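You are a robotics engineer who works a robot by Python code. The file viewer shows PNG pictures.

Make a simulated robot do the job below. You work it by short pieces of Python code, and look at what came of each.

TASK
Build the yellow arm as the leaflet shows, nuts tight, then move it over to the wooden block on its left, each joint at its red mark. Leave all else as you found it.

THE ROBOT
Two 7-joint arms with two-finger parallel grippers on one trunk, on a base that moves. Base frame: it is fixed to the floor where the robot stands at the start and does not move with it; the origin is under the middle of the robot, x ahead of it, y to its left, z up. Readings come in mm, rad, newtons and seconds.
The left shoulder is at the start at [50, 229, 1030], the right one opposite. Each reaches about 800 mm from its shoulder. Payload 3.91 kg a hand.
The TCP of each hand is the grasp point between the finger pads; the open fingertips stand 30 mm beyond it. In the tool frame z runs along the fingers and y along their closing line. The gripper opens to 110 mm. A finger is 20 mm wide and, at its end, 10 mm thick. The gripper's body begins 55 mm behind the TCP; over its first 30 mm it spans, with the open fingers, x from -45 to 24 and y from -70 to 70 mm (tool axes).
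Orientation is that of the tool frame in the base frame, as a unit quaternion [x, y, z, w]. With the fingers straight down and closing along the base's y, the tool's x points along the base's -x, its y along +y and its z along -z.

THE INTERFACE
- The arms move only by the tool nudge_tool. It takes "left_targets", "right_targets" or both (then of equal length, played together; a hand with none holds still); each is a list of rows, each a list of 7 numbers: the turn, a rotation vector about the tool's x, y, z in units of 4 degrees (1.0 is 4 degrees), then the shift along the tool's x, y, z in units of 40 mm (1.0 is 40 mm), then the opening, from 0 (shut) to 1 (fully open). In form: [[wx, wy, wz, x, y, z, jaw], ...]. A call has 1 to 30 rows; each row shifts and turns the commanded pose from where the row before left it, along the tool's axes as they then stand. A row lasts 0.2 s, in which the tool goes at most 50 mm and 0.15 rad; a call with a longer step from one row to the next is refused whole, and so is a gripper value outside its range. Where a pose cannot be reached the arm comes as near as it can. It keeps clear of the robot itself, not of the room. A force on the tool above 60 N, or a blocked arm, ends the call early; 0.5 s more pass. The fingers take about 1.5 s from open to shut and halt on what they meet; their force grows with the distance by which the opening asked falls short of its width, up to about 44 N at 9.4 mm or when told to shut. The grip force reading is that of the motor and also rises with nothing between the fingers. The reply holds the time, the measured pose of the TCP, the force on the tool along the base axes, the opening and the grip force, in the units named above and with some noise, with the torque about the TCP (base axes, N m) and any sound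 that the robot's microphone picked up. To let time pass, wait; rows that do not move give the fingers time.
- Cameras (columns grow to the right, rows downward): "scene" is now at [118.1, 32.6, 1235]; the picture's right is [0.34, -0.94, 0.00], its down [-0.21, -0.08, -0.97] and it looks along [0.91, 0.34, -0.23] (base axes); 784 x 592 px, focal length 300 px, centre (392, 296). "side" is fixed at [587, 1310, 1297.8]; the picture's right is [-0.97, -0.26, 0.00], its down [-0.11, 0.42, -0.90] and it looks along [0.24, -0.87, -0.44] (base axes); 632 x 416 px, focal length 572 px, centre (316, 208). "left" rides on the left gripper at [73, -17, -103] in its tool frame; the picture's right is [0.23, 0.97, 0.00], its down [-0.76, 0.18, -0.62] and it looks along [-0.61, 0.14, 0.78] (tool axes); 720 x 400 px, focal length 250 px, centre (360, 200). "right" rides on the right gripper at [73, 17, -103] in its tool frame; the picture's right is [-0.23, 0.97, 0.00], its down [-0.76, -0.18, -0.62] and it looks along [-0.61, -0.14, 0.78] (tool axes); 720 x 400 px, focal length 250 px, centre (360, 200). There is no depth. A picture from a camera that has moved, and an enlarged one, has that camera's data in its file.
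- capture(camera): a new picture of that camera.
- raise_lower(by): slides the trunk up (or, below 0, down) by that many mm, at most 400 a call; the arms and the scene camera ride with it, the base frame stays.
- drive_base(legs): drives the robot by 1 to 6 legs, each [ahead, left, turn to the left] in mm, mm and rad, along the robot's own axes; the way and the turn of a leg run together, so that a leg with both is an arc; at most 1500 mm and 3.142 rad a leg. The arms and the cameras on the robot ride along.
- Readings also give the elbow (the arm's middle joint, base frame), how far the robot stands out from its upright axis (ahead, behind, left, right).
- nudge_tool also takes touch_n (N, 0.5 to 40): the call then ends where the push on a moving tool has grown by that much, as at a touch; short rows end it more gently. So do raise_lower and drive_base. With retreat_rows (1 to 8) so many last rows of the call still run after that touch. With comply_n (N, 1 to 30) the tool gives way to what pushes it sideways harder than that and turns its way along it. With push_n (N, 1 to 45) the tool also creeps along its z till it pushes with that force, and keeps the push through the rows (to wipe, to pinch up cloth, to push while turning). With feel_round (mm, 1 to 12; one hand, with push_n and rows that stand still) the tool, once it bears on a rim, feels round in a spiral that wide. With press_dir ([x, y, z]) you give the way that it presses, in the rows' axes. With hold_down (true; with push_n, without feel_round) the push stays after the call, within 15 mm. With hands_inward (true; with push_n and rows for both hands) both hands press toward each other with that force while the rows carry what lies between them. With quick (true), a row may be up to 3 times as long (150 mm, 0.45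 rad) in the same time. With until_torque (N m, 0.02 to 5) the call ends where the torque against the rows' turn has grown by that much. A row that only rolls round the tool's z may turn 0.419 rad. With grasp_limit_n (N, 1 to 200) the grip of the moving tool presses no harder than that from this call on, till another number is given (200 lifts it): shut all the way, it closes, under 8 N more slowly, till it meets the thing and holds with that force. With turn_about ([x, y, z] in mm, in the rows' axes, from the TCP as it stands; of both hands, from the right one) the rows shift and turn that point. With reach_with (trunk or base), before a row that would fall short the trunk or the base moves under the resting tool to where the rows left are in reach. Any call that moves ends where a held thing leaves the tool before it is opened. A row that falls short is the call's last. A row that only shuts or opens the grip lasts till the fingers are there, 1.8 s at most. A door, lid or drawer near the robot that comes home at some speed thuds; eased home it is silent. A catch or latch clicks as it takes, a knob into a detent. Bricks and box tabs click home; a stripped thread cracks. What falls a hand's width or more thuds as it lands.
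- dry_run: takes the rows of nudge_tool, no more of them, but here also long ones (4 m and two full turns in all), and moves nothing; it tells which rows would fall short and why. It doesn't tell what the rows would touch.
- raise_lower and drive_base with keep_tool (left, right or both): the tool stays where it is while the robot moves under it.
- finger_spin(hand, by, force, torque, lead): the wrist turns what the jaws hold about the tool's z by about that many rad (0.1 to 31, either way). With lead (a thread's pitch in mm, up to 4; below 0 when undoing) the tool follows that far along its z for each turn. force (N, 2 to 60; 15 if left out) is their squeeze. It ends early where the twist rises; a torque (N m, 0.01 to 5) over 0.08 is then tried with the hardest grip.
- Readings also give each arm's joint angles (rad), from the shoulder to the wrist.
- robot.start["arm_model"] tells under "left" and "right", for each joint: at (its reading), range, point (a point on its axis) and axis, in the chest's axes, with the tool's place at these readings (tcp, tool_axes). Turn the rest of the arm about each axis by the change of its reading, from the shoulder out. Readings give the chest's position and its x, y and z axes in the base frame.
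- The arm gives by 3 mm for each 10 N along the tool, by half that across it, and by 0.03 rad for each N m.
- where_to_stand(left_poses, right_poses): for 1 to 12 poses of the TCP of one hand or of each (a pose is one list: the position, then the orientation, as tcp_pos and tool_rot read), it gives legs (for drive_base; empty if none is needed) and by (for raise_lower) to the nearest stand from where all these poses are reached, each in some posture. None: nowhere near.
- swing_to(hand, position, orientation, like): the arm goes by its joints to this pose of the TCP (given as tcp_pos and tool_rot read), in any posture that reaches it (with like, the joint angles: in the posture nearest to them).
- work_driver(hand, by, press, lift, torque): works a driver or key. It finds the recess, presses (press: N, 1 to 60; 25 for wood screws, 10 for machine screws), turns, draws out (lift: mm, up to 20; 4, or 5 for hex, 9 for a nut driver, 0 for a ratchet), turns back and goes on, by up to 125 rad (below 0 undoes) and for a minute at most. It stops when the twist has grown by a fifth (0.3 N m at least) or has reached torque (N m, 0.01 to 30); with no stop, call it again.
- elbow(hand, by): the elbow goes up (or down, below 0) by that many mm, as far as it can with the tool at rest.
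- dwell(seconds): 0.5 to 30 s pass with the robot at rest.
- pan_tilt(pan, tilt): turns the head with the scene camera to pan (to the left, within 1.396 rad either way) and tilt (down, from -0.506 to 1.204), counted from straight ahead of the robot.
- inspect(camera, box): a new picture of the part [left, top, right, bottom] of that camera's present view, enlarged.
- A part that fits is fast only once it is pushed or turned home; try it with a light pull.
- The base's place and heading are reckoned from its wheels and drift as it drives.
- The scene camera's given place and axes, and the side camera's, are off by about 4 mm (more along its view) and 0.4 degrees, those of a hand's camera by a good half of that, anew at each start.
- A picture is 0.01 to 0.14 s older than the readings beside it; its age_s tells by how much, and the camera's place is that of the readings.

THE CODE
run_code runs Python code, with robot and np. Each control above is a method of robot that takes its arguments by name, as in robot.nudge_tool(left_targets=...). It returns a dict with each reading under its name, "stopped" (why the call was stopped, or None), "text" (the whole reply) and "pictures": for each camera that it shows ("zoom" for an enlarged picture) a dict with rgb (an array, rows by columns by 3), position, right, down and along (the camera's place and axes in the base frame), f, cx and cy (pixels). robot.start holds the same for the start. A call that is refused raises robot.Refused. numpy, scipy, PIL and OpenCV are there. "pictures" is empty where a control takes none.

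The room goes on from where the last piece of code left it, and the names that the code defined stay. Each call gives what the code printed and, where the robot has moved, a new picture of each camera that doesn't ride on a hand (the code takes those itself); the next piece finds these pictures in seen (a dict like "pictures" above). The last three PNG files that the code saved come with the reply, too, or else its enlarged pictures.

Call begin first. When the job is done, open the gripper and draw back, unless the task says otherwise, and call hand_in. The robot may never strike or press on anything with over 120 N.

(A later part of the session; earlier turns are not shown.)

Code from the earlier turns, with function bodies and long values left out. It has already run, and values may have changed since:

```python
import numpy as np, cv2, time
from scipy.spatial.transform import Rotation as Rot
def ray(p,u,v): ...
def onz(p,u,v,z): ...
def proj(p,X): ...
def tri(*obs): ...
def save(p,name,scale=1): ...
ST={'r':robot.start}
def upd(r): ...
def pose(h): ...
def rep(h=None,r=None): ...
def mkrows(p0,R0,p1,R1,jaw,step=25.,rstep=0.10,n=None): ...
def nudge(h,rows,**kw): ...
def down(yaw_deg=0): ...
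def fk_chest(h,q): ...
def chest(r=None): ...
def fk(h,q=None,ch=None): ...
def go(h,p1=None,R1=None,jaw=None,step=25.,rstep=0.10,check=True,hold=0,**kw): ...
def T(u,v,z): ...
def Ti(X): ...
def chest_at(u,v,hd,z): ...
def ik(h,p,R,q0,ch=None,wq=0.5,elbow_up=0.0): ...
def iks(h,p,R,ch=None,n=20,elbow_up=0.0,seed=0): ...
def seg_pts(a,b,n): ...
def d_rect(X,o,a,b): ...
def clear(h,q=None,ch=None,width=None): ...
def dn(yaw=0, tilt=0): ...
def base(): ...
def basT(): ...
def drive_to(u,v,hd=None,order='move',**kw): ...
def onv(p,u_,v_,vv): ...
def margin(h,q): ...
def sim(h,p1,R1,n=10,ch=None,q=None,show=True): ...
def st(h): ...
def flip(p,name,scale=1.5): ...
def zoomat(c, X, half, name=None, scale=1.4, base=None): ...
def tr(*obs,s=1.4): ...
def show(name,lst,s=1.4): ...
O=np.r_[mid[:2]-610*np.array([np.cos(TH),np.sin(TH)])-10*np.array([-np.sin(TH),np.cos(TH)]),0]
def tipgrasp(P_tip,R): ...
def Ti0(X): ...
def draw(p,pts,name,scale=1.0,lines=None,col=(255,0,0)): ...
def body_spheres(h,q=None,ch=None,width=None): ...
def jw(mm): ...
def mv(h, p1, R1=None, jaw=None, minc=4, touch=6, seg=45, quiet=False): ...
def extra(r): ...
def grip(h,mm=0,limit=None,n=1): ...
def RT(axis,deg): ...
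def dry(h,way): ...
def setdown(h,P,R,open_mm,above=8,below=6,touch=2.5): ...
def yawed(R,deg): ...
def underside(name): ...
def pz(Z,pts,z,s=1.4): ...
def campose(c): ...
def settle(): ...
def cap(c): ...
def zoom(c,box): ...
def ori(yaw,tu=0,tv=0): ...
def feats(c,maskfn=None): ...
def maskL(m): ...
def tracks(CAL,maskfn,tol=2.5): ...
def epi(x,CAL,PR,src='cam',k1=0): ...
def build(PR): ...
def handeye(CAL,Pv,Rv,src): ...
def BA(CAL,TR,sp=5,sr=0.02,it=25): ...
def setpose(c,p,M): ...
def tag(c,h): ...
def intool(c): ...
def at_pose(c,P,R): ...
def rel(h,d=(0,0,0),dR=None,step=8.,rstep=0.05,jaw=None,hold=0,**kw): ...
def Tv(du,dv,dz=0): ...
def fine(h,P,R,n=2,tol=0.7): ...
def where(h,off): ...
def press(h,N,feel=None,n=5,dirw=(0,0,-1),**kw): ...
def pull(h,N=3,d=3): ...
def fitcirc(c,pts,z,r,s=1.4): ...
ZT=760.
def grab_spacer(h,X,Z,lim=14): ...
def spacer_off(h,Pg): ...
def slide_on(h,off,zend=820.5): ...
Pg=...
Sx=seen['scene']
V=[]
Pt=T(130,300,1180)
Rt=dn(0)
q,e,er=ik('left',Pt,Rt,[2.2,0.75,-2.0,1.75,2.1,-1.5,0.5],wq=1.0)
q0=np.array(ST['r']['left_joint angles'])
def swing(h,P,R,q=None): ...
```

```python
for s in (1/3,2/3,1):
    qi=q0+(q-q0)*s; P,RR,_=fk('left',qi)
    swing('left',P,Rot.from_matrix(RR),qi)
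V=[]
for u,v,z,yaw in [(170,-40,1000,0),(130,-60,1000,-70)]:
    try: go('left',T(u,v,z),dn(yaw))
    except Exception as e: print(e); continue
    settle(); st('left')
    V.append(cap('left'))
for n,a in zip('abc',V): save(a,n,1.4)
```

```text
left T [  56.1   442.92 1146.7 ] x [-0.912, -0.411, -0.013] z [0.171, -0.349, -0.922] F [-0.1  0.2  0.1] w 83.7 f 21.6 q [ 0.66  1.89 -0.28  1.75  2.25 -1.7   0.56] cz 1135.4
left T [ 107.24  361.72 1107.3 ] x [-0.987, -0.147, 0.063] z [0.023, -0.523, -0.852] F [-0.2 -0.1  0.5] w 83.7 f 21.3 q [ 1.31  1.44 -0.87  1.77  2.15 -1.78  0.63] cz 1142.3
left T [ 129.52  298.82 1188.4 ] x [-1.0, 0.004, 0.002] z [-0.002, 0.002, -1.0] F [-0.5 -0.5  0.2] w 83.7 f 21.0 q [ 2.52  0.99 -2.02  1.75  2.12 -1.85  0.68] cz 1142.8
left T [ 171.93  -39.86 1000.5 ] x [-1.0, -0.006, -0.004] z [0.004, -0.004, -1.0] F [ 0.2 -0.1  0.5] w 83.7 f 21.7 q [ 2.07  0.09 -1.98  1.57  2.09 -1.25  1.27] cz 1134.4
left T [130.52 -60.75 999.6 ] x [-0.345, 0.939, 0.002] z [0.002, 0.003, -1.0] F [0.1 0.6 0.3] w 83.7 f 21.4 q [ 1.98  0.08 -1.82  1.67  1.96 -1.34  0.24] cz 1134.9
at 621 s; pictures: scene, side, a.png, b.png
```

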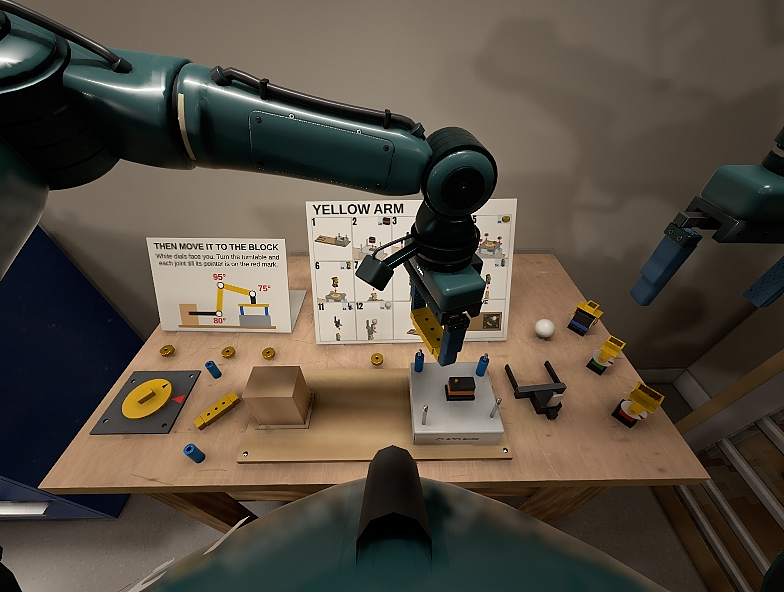

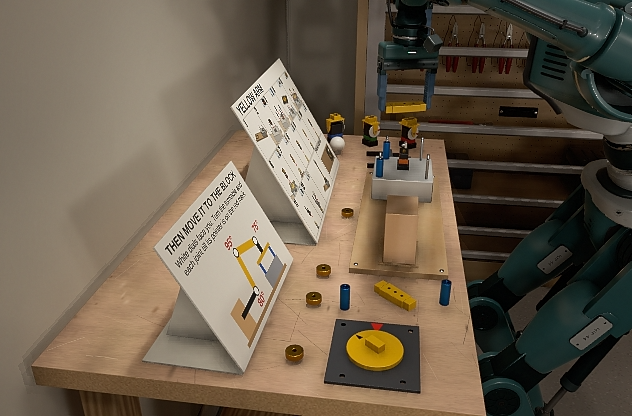

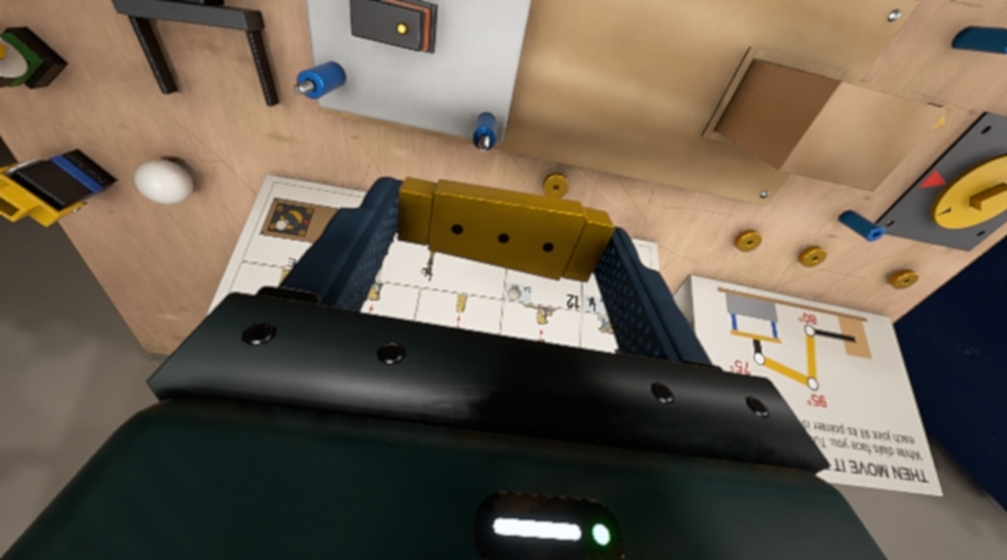

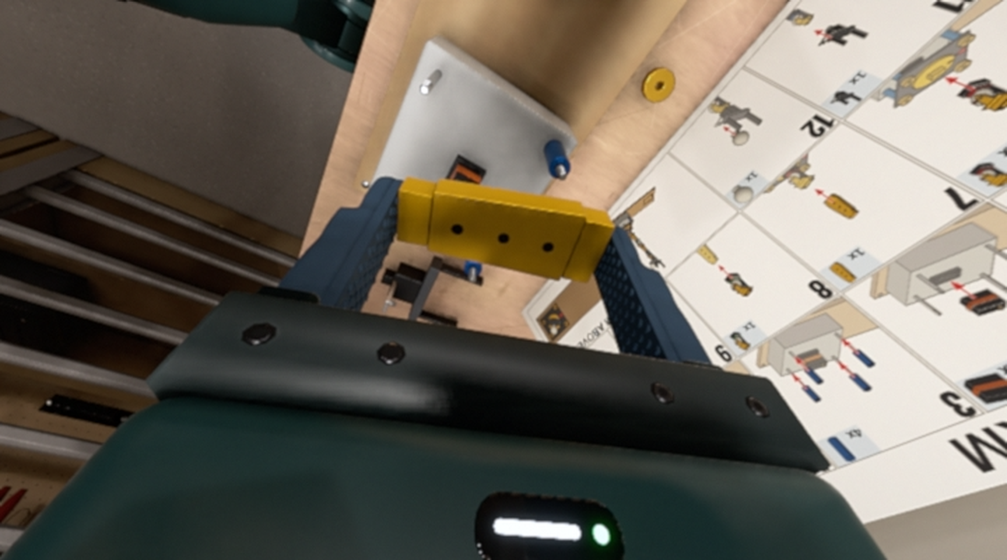

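```python
A_=V[0]
shf=pz(A_,[(402,29)],865.4)[0]; scr=pz(A_,[(894,15),(763,194)],773); tips=pz(A_,[(298,89),(484,146)],878.5)
print(Ti(shf),Ti(scr),Ti(tips))
d=scr.mean(0)-shf; TH=float(np.arctan2(d[1],d[0])-np.pi/2); print(TH)
def setframe(X,u,v):
    global O
    c,s=np.cos(TH),np.sin(TH); O=np.array([X[0]-(c*u-s*v),X[1]-(s*u+c*v),0])
setframe(shf,119.5,-125.2)
print(Ti(shf),Ti(scr),Ti(tips),basT())
print('nuts',Ti(pz(A_,[(556,186),(748,241),(812,257),(904,280)],774)),'sp',Ti(pz(A_,[(877,233)],801)))
print('block',Ti(pz(A_,[(841,80),(781,170),(873,191),(945,104)],866)))
print('frame',Ti(pz(A_,[(750,47),(703,136)],776)))
```

```text
[ 124.86 -109.47  865.4 ] [[ 40.3  227.66 773.  ]
 [187.15 230.76 773.  ]] [[ 165.54 -162.71  878.5 ]
 [ 171.95  -53.28  878.5 ]]
0.11725131929413157
[ 119.5 -125.2  865.4] [[ 46.07 214.53 773.  ]
 [192.93 212.8  773.  ]] [[ 158.41 -179.75  878.5 ]
 [ 168.41  -70.59  878.5 ]] (np.float64(-254.3045228677744), np.float64(-23.24056887906661), np.float64(0.04289624464913588))
nuts [[226.55   6.39 774.  ]
 [245.12 232.15 774.  ]
 [249.46 316.9  774.  ]
 [256.26 449.46 774.  ]] sp [[198.46 326.35 801.  ]]
block [[ 91.98 129.91 866.  ]
 [147.08 132.68 866.  ]
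 [147.31 207.66 866.  ]
 [ 90.22 202.59 866.  ]]
frame [[ 85.67 120.1  776.  ]
 [153.57 121.09 776.  ]]
at 621 s; pictures: none, as the robot has not moved
```

```python
Rp=dn(-90)
go('left',T(90,35,920),Rp); st('left')
ok=setdown('left',T(90,35,Pg[2]+12),Rp,104,above=10,below=8)
ZB=pose('left')[0][2]-(Pg[2]-ZT); print('board z',ZB)
rel('left',[0,0,120],step=20)
V=[]
for u,v,z,yaw in [(150,330,960,0),(130,440,950,0),(120,400,950,-90)]:
    try: go('left',T(u,v,z),dn(yaw),jaw=1.0)
    except Exception as e: print(e); continue
    settle(); st('left')
    V.append(zoom('left',[180,0,540,200]))
for n,a in zip('abc',V): save(a,n,1.4)
```

```text
left T [ 90.21  36.16 920.7 ] x [0.004, 1.0, 0.005] z [-0.007, 0.005, -1.0] F [-0.6 -1.1  0. ] w 83.7 f 20.8 q [ 1.9   0.41 -1.99  2.08  1.72 -1.18  0.01] cz 1134.6
  >> stopped in row 7 (left hand): the force on the tool changed by as much as was asked; the commanded pose now lies on the row's line, as far along as the tool got
STOPPED stopped in row 7 (left hand): the force on the tool changed by as much as was asked; the commanded pose now lies on the row's line, as far along as the tool got
touch at [ 90.75  33.89 804.4 ] [-0.1, 0.2, 0.6]
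left T [ 88.81  33.71 805.3 ] x [-0.004, 1.0, -0.004] z [0.004, -0.004, -1.0] F [-0.2 -0.2 -0.1] w 104.1 f 0.2 q [ 1.66  0.33 -2.16  1.98  1.41 -1.02  0.11] cz 1138.5
board z 772.6020679297942
left T [150.16 328.86 958.9 ] x [-1.0, 0.007, 0.0] z [-0.0, -0.002, -1.0] F [-0.4  0.5 -0.1] w 110.0 f 0.0 q [ 2.09  1.24 -2.13  1.95  1.7  -1.45  0.65] cz 1133.6
left T [130.77 440.3  950.9 ] x [-1.0, -0.003, 0.0] z [-0.0, -0.002, -1.0] F [-0.1 -0.5  0.1] w 110.0 f 0.1 q [ 2.12  1.49 -2.13  1.82  1.61 -1.54  0.32] cz 1135.3
left T [120.31 400.24 949.3 ] x [-0.006, 1.0, 0.0] z [0.0, 0.0, -1.0] F [ 0.3 -0.3  0.5] w 110.0 f 0.0 q [ 1.99  1.48 -2.01  1.95  1.59 -1.53 -1.11] cz 1140.0
at 640 s; pictures: scene, side, a.png, b.png, c.png
```

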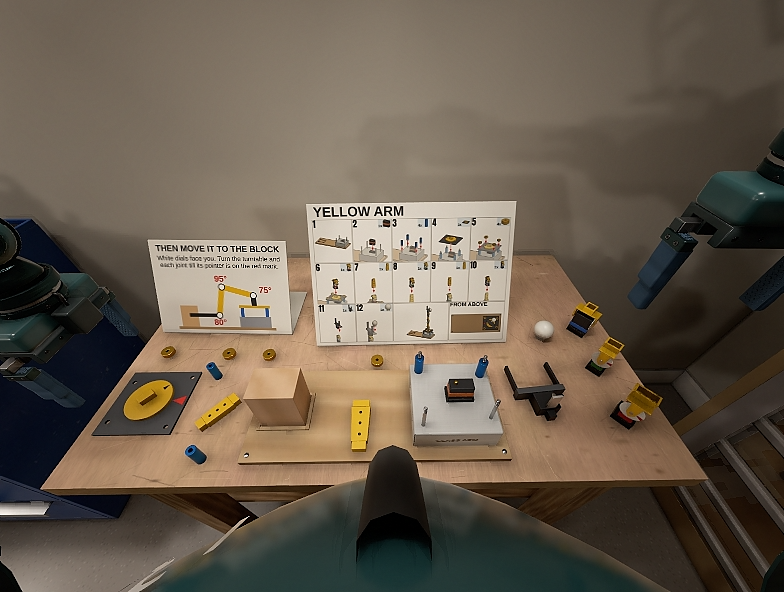

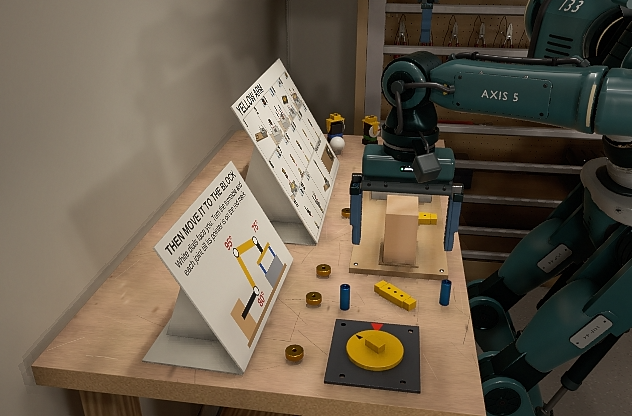

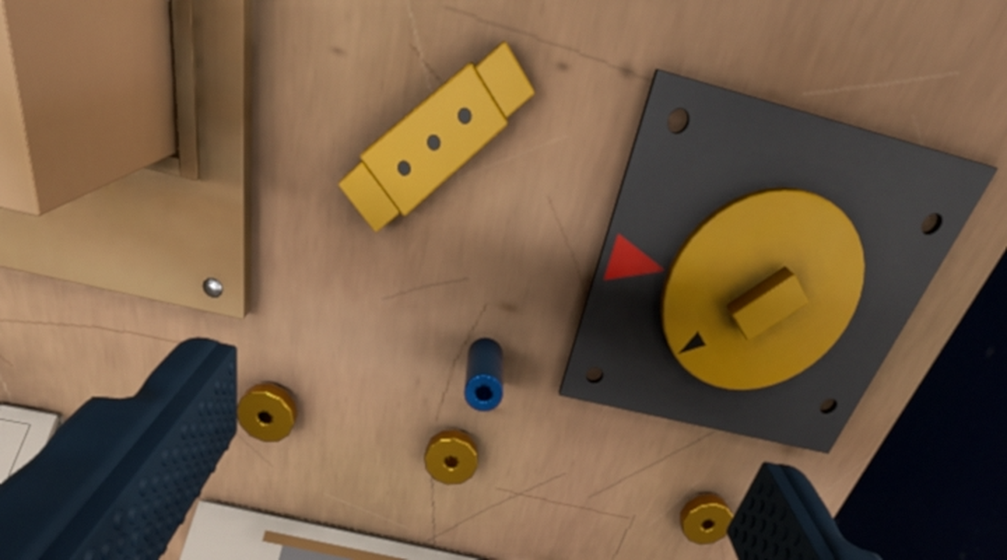

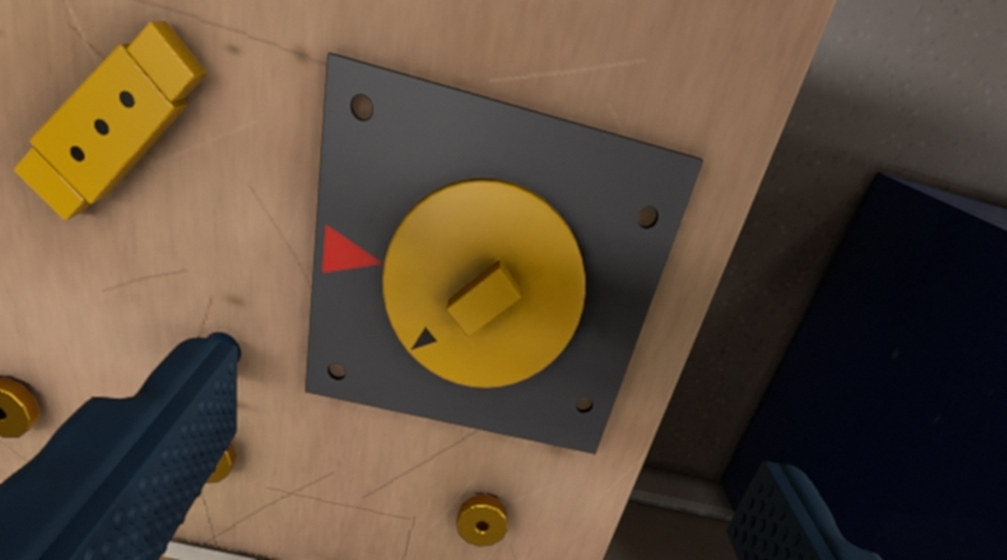

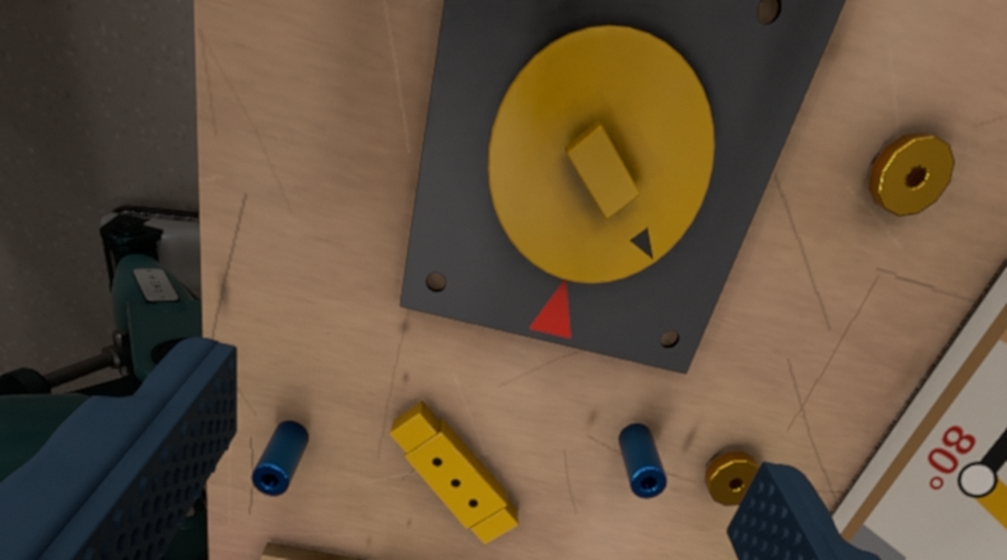

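```python
A_,B_,C_=V
pc=show('plate',[[(A_,657,70),(B_,330,53),(C_,401,305)],[(A_,997,168),(B_,703,160)],[(A_,828,453),(B_,596,453)],[(A_,560,396),(B_,306,392),(C_,686,374)]])
ph=show('holes',[[(A_,678,121),(B_,362,107),(C_,436,282)],[(A_,932,224),(B_,648,217)],[(A_,828,406),(B_,584,405),(C_,768,11)],[(A_,595,375),(B_,337,371),(C_,670,339)]])
pg=show('peg',[[(A_,732,315),(B_,448,309),(C_,639,194)],[(A_,794,275),(B_,502,267),(C_,601,124)],[(A_,809,300),(B_,521,294),(C_,567,153)],[(A_,747,339),(B_,468,335),(C_,607,218)]])
pt=show('ptr',[[(A_,679,353),(B_,411,350),(C_,653,259)],[(A_,664,269),(B_,383,262),(C_,564,282)]])
l2=show('link2 dots',[[(A_,464,116),(B_,127,99),(C_,437,462)],[(A_,404,168),(B_,77,154),(C_,473,503)]])
l2c=show('link2',[[(A_,478,67),(B_,130,52)],[(A_,506,42),(B_,153,24)],[(A_,535,91),(B_,181,62)]][1:2]+[[(A_,339,184),(B_,15,170)],[(A_,377,232),(B_,63,219)]])
spb=show('spb',[[(A_,484,393),(C_,648,484)]])[0]
spa=pz(C_,[(269,482)],801)[0]; print('spa',Ti(spa))
NUT=[show('n',[[(A_,707,524),(B_,482,526),(C_,916,177)]])[0],show('n',[[(A_,451,461),(C_,736,484)]])[0],pz(A_,[(265,417)],774)[0]]; print(Ti(NUT[2]))
X=pz(A_,[(478,67),(506,42),(535,91),(508,116)],774); print(Ti(X)); X=pz(A_,[(506,42),(535,91),(377,232),(339,184)],774); print(Ti(X),np.linalg.norm(np.roll(X,-1,0)-X,axis=1))
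```

```text
plate [ 84.25 368.26 762.66] [0.32, 0.64, 0.73]
plate [ 84.71 503.25 763.09] [0.35, 0.35]
plate [210.31 503.59 762.41] [0.27, 0.27]
plate [208.72 368.27 765.17] [0.54, 0.89, 1.2]
  centre [147.   435.84 763.34] len [135.   125.6  135.36 124.49] ang [  89.8     0.15  -90.67 -180.  ]
holes [ 96.77 380.79 763.96] [0.33, 0.74, 0.94]
holes [107.28 490.35 764.22] [0.25, 0.25]
holes [186.1  489.65 765.15] [0.49, 0.89, 1.13]
holes [196.12 380.82 764.37] [0.3, 0.8, 0.91]
  centre [146.57 435.4  764.43] len [110.07  78.83 109.29  99.35] ang [  84.52   -0.51  -84.74 -179.98]
peg [160.01 427.19 764.78] [2.96, 4.33, 4.17]
peg [139.21 444.97 764.32] [3.0, 4.39, 4.31]
peg [133.77 442.6  800.56] [3.82, 4.65, 4.58]
peg [152.69 427.33 799.3 ] [3.91, 4.84, 4.95]
  centre [146.42 435.52 782.24] len [27.37 36.73 24.34 35.29] ang [ 139.48 -156.43  -38.89   -1.12]
ptr [175.61 410.95 772.4 ] [0.35, 1.07, 1.01]
ptr [145.8  393.97 766.66] [0.51, 1.09, 0.85]
  centre [160.7  402.46 769.53] len [34.78 34.78] ang [-150.35   29.65]
link2 dots [111.36 305.42 773.88] [0.36, 0.81, 1.01]
link2 dots [131.99 287.3  774.28] [0.31, 1.02, 1.12]
  centre [121.68 296.36 774.08] len [27.46 27.46] ang [-41.29 138.71]
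link2 [ 88.82 314.83 772.58] [0.65, 0.65]
link2 [143.37 264.33 772.71] [0.48, 0.48]
link2 [155.6  280.13 775.86] [0.23, 0.23]
  centre [129.26 286.43 773.72] len [74.34 20.23 75.33] ang [-42.79  52.28 152.55]
spb [198.61 331.32 800.05] [0.52, 0.52]
spa [ 42.65 296.04 801.  ]
n [256.98 458.77 771.68] [0.34, 1.06, 1.11]
n [249.36 325.31 772.01] [0.26, 0.26]
[244.75 239.49 774.  ]
[[ 96.79 307.06 774.  ]
 [ 88.13 314.69 774.  ]
 [ 99.02 327.36 774.  ]
 [108.13 320.03 774.  ]]
[[ 88.13 314.69 774.  ]
 [ 99.02 327.36 774.  ]
 [155.87 279.89 774.  ]
 [142.6  264.46 774.  ]] [16.71 74.07 20.35 74.09]
at 640 s; pictures: none, as the robot has not moved
```

```python
R1=dn(-90)
go('left',spb+[0,0,120],R1,jaw=jw(40))
go('left',spb+[0,0,50],R1,step=15); settle()
Z=zoomat('left',spb,60); draw(Z,[spb],'a',1.4)
def bore(c,X,z,rad=3.5,search=5):
    # dark bore centre on the plane z, by matching a dark disc with a lighter ring on a rectified patch
    s=10; n=int((search+rad*2.2)*s); g=np.mgrid[-n:n+1,-n:n+1]/s
    P=np.stack([X[0]+g[1],X[1]+g[0],np.full(g[0].shape,z)],-1); uv=proj(c,P.reshape(-1,3)).reshape(2*n+1,2*n+1,2).astype(np.float32)-0.5
    im=cv2.remap(c['rgb'].astype(np.float32).sum(2),uv[...,0],uv[...,1],cv2.INTER_LINEAR,borderMode=cv2.BORDER_REPLICATE); im=np.log(im+6)
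    k=int(rad*1.35*s); gg=np.hypot(*np.mgrid[-k:k+1,-k:k+1])/s
    ker=((gg>rad)&(gg<rad*1.3))/((gg>rad)&(gg<rad*1.3)).sum()-((gg<rad)&(gg>rad*.7))/((gg<rad)&(gg>rad*.7)).sum()
    sc=cv2.filter2D(im,-1,ker.astype(np.float32)); sc[np.hypot(g[0],g[1])>search]=-9
    i,j=np.unravel_index(sc.argmax(),sc.shape); return P[i,j],sc.max()
X,sc=bore(Z,spb,801); print(Ti(X),sc); draw(Z,[X],'a',1.4)
```

```text
[199.4  332.94 801.  ] 1.0299085
at 644 s; pictures: scene, side, a.png
```

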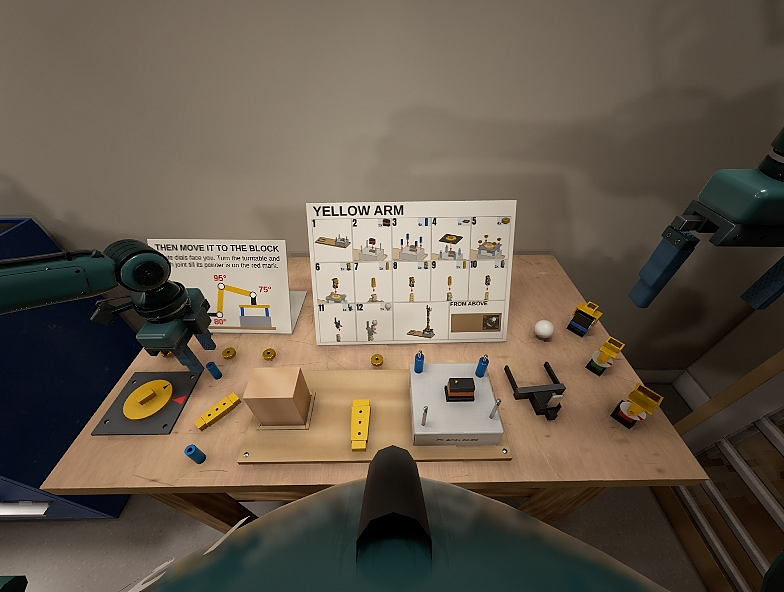

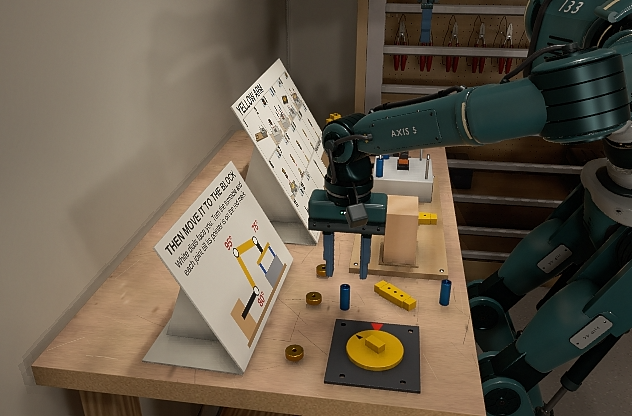

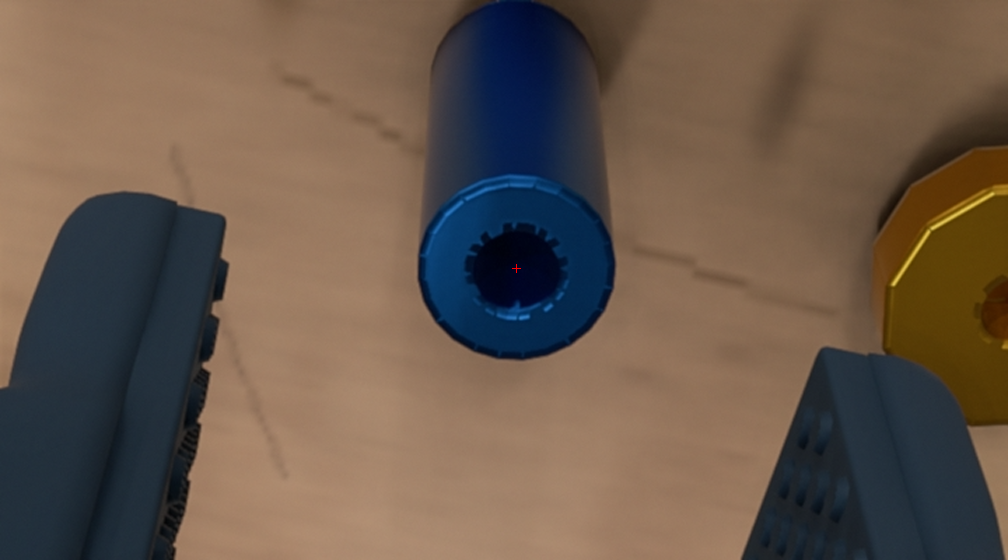

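```python
def spacer_off(h,Pg):
    c=intool(zoom(h,[300,124,420,191])); top,sc=bore(c,[0,0,0],Pg[2]-801,search=4); print('top',top,sc)
    return np.array([top[0]-0.6,0,Pg[2]-ZT])
Pg,Rg=grab_spacer('left',X,Z)
rel('left',[0,0,170],step=25)
off=spacer_off('left',Pg)
sFR=T(79.8,-179.8,878.5); sFL=T(69.6,-70.2,878.5)
def hover(h,P,R,off,gap=6,high=70):
    go(h,P+[0,0,high]-R.apply(off),R)
    go(h,P+[0,0,gap+6]-R.apply(off),R,step=12)
    fine(h,P+[0,0,gap]-R.apply(off),R); st(h)
hover('left',sFR,R1,off)
zoomat('scene',sFR,65,'b',1.2); zoomat('side',sFR+[10,0,0],53,'c',1.4)
```

```text
grip 15.3 12.0 F [0.1, -0.2, -0.6] None
[199.36 333.67 809.74]
top [-0.4  -0.6   8.74] 0.9768082
left T [  80.24 -179.25  935.  ] x [-0.002, 1.0, 0.004] z [-0.001, 0.004, -1.0] F [ 0.   0.5 -0.1] w 15.3 f 11.4 q [ 1.79 -0.25 -1.81  1.47  1.82 -1.31  0.09] cz 1138.4
at 658 s; pictures: scene, side, b.png, c.png
```

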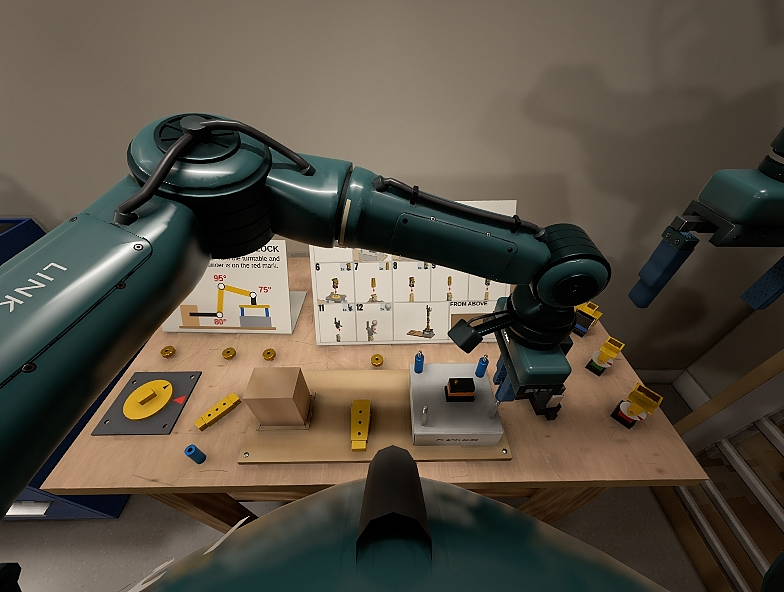

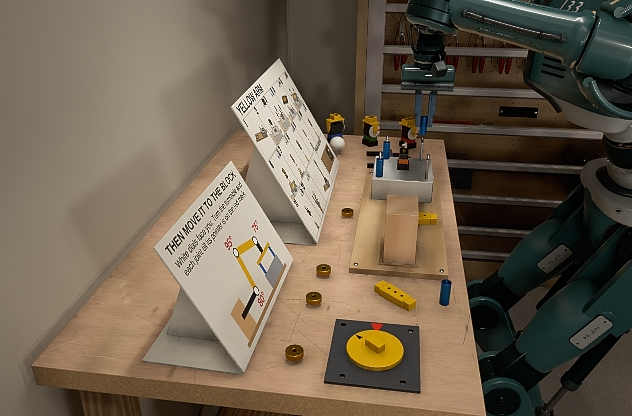

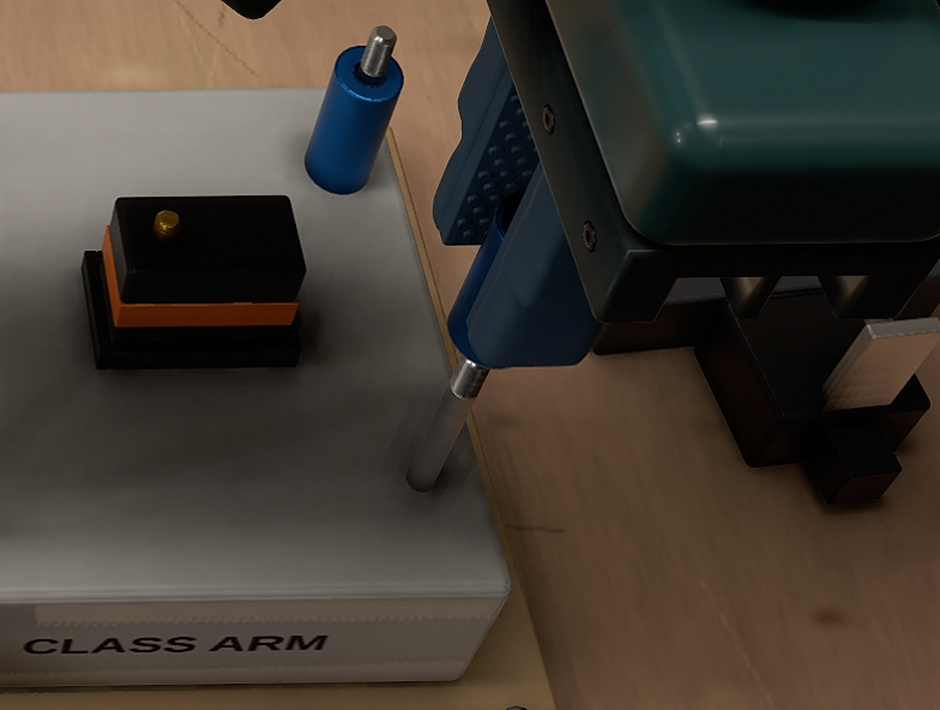

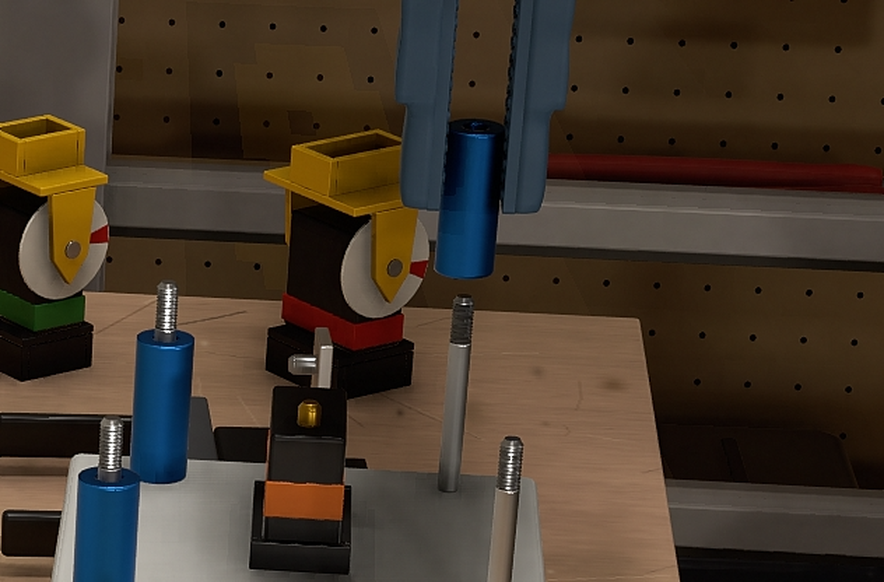

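```python
ok=slide_on('left',off); print(ok)
if ok:
    nudge('left',[[0,0,0,0,0,0,jw(36)]]*3)
    rel('left',[0,0,100],step=15)
    go('left',spa+[0,0,170],R1,jaw=jw(40))
    go('left',spa+[0,0,50],R1,step=15); settle()
    Z=zoomat('left',spa,60); X,sc=bore(Z,spa,801); print(Ti(X),sc); draw(Z,[X],'a',1.4)
    if sc>0.6:
        Pg,Rg=grab_spacer('left',X,Z)
        rel('left',[0,0,170],step=25)
        off=spacer_off('left',Pg)
        hover('left',sFL,R1,off)
        zoomat('scene',sFL,65,'b',1.2); zoomat('side',sFL+[10,0,0],53,'c',1.4)
```

```text
at [  79.45 -180.47  884.8 ] F [ 0.   0.5 -0.1] T [0.03 0.03 0.01] w 15.3
at [  79.32 -180.86  855.69] F [ 0.1  0.  -1.1] T [-0.03 -0.01 -0.03] w 15.3
at [  79.54 -179.54  825.32] F [-0.2 -0.1 -0.3] T [-0.02  0.02 -0.01] w 15.3
  >> stopped in row 4 (left hand): the force on the tool changed by as much as was asked; the commanded pose now lies on the row's line, as far along as the tool got
at [  79.71 -180.35  821.35] F [0.  0.  0.6] T [0.02 0.   0.  ] w 15.3
True
[ 42.22 295.79 801.  ] 1.2110074
grip 14.9 11.3 F [0.4, -0.8, -0.5] None
[ 42.83 296.58 809.17]
top [-0.2  -0.7   8.17] 0.7537696
left T [ 70.58 -69.77 933.9 ] x [-0.004, 1.0, 0.003] z [-0.003, 0.003, -1.0] F [0.2 0.1 0.2] w 14.9 f 11.8 q [ 1.78  0.1  -1.8   1.89  1.71 -1.32  0.17] cz 1137.7
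at 688 s; pictures: scene, side, a.png, b.png, c.png
```

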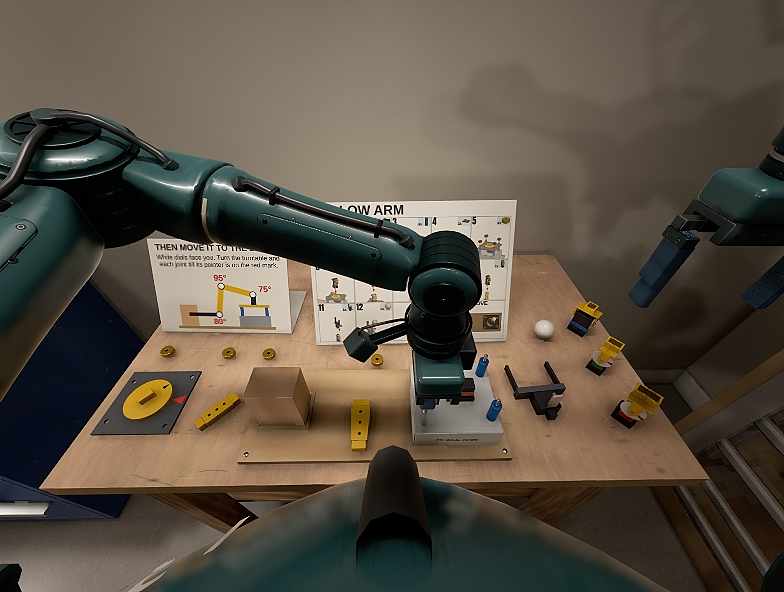

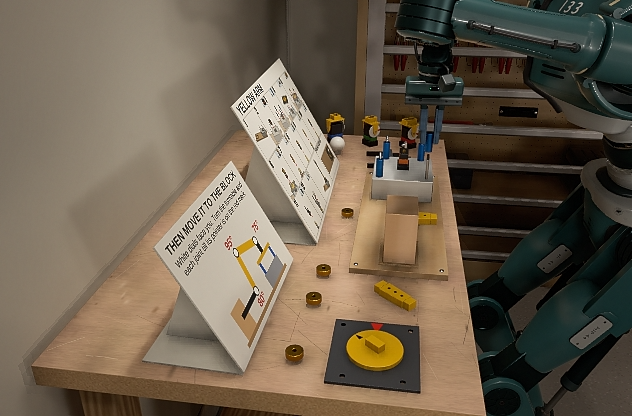

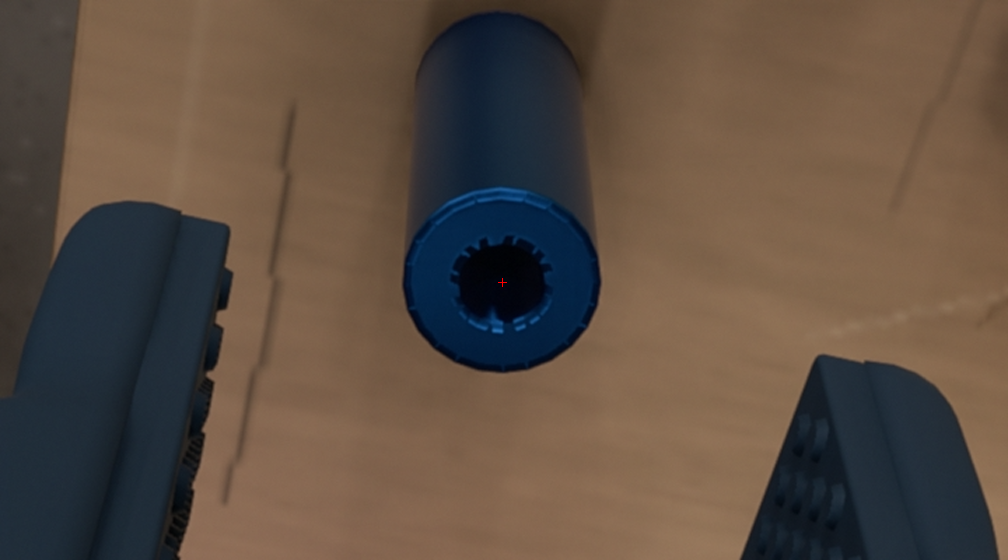

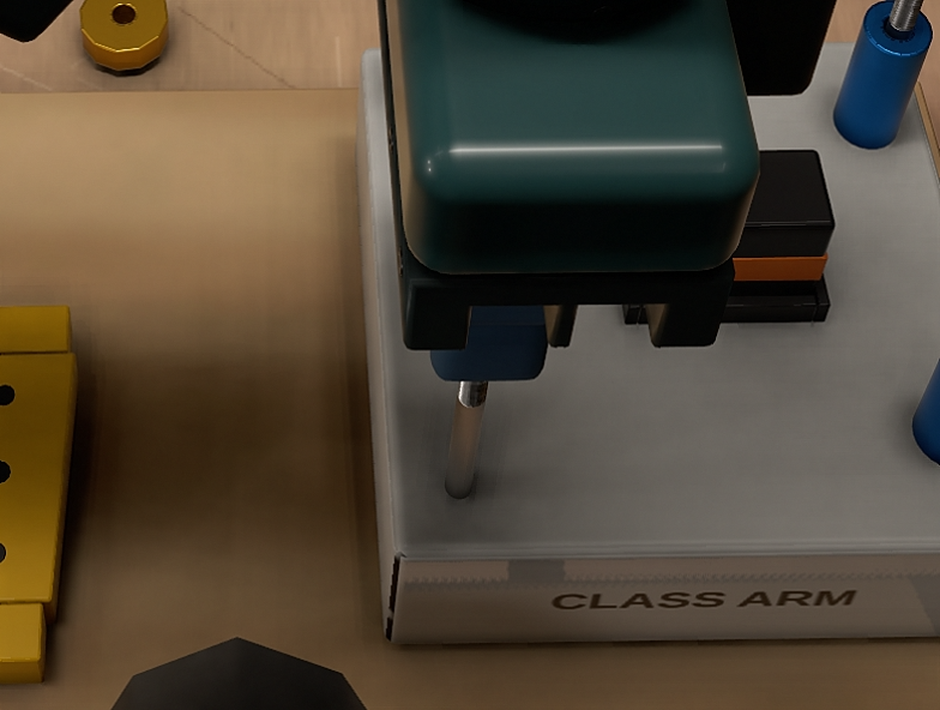

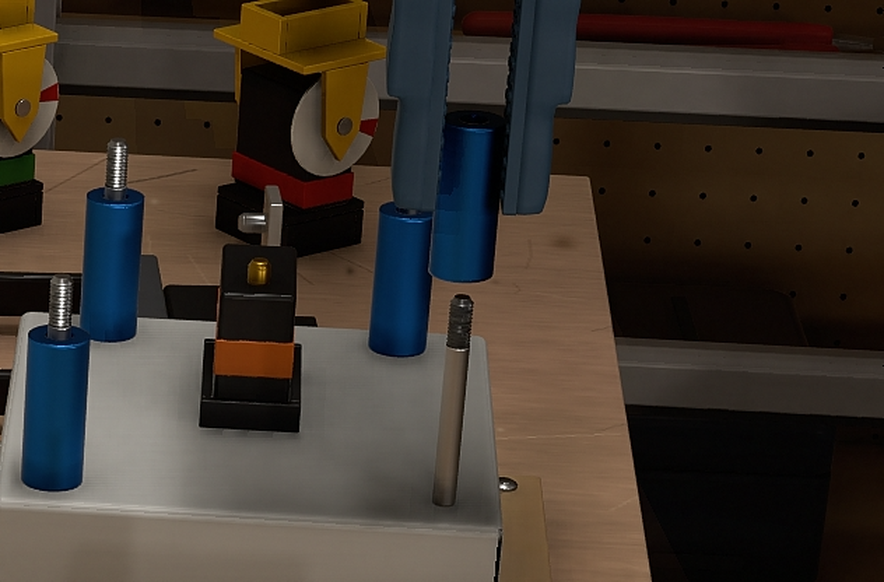

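```python
rel('left',Tv(-0.7,0),hold=1)
ok=slide_on('left',off); print(ok)
if ok:
    nudge('left',[[0,0,0,0,0,0,jw(36)]]*3)
    rel('left',[0,0,100],step=15)
    V=[]
    for u,v,z,yaw in [(120,-150,1010,-90),(150,-110,1010,0)]:
        go('left',T(u,v,z),dn(yaw),jaw=1.0); settle()
        V.append(zoomat('left',T(120,-125,875),170))
    for n,a in zip('ab',V): save(a,n,1.4)
    go('left',T(140,430,980),dn(0))
    zoomat('side',T(120,-125,850),53,'c',1.4)
```

```text
at [ 68.56 -69.55 883.74] F [ 0.1  0.5 -0.1] T [ 0.03  0.   -0.01] w 14.9
at [ 69.31 -71.58 853.99] F [ 0.  -0.5 -0.8] T [ 0.02 -0.04 -0.02] w 14.9
at [ 69.66 -70.38 824.33] F [ 0.5 -0.5 -0.6] T [0.01 0.03 0.01] w 14.9
  >> stopped in row 3 (left hand): the force on the tool changed by as much as was asked; the commanded pose now lies on the row's line, as far along as the tool got
at [ 69.42 -69.51 821.08] F [-1.2  1.3  1.2] T [-0.01  0.    0.03] w 14.9
True
at 711 s; pictures: scene, side, a.png, b.png, c.png
```

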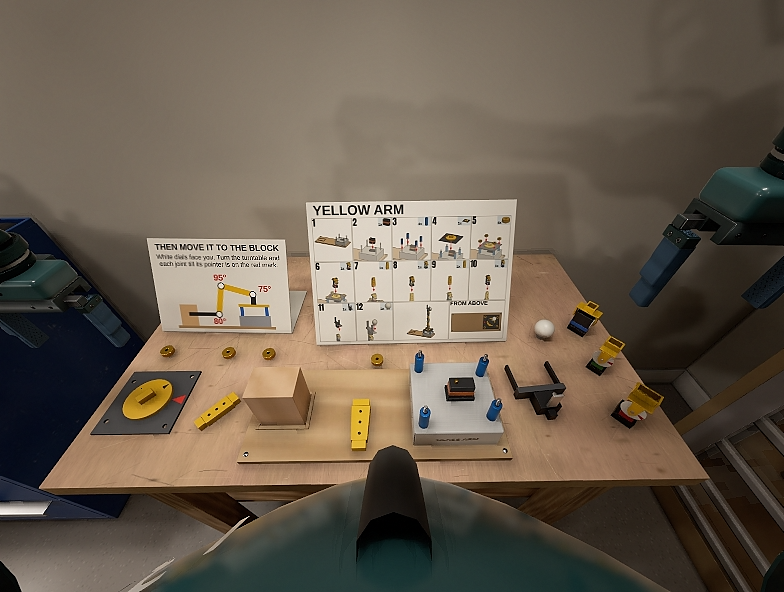

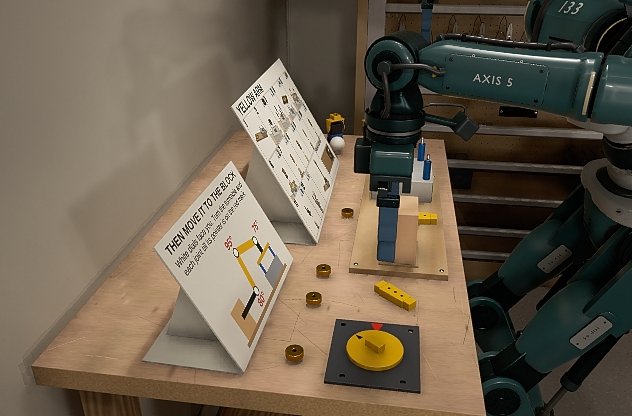

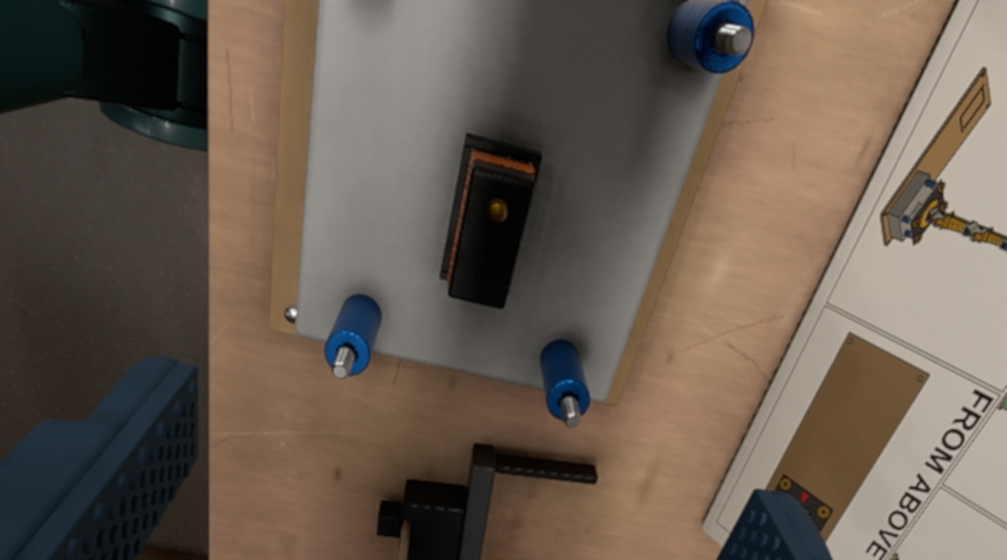

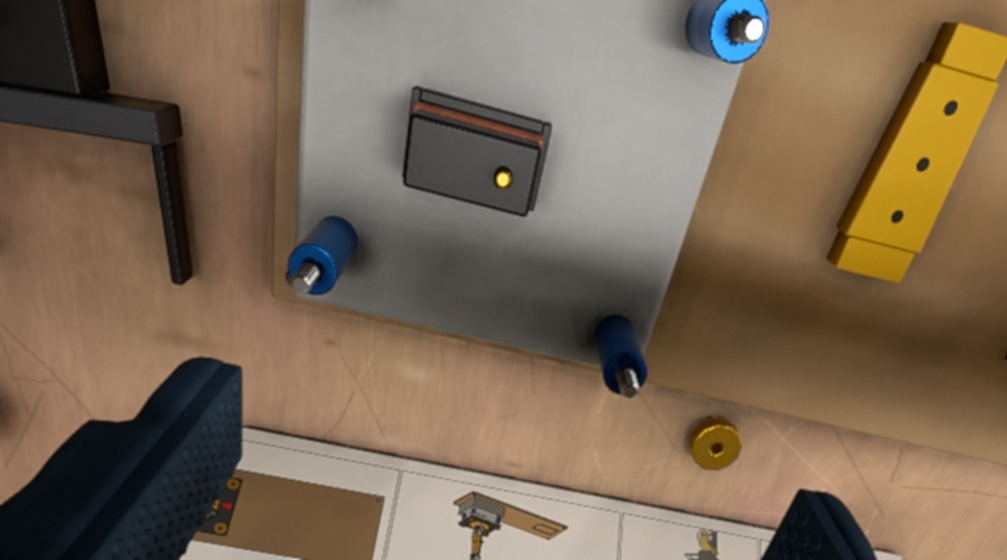

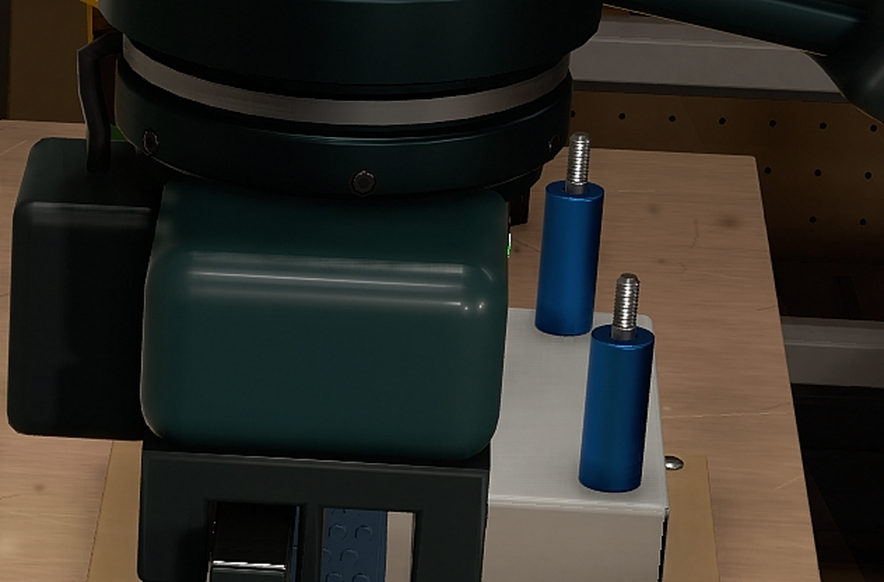

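```python
A_,B_=V
print(Ti(pz(A_,[(735,40),(340,372),(573,422)],878.5)),Ti(pz(B_,[(751,28),(299,288),(631,392)],878.5)))
R1=dn(-40)
PC=T(146.6,435.5,784)
go('left',PC+[0,0,70],R1,jaw=jw(40)); settle()
c=cap('left'); save(c,'b',1.4)
Z=zoomat('left',PC,70,base=c); draw(Z,[PC],'a',1.4)
zoomat('side',PC+[8,0,-10],55,'c',1.4)
```

```text
[[ 166.57  -70.65  878.5 ]
 [  78.99 -179.44  878.5 ]
 [ 158.08 -179.43  878.5 ]] [[  69.18  -72.54  878.5 ]
 [ 159.24 -180.7   878.5 ]
 [ 168.07  -71.58  878.5 ]]
at 715 s; pictures: scene, side, b.png, a.png, c.png
```

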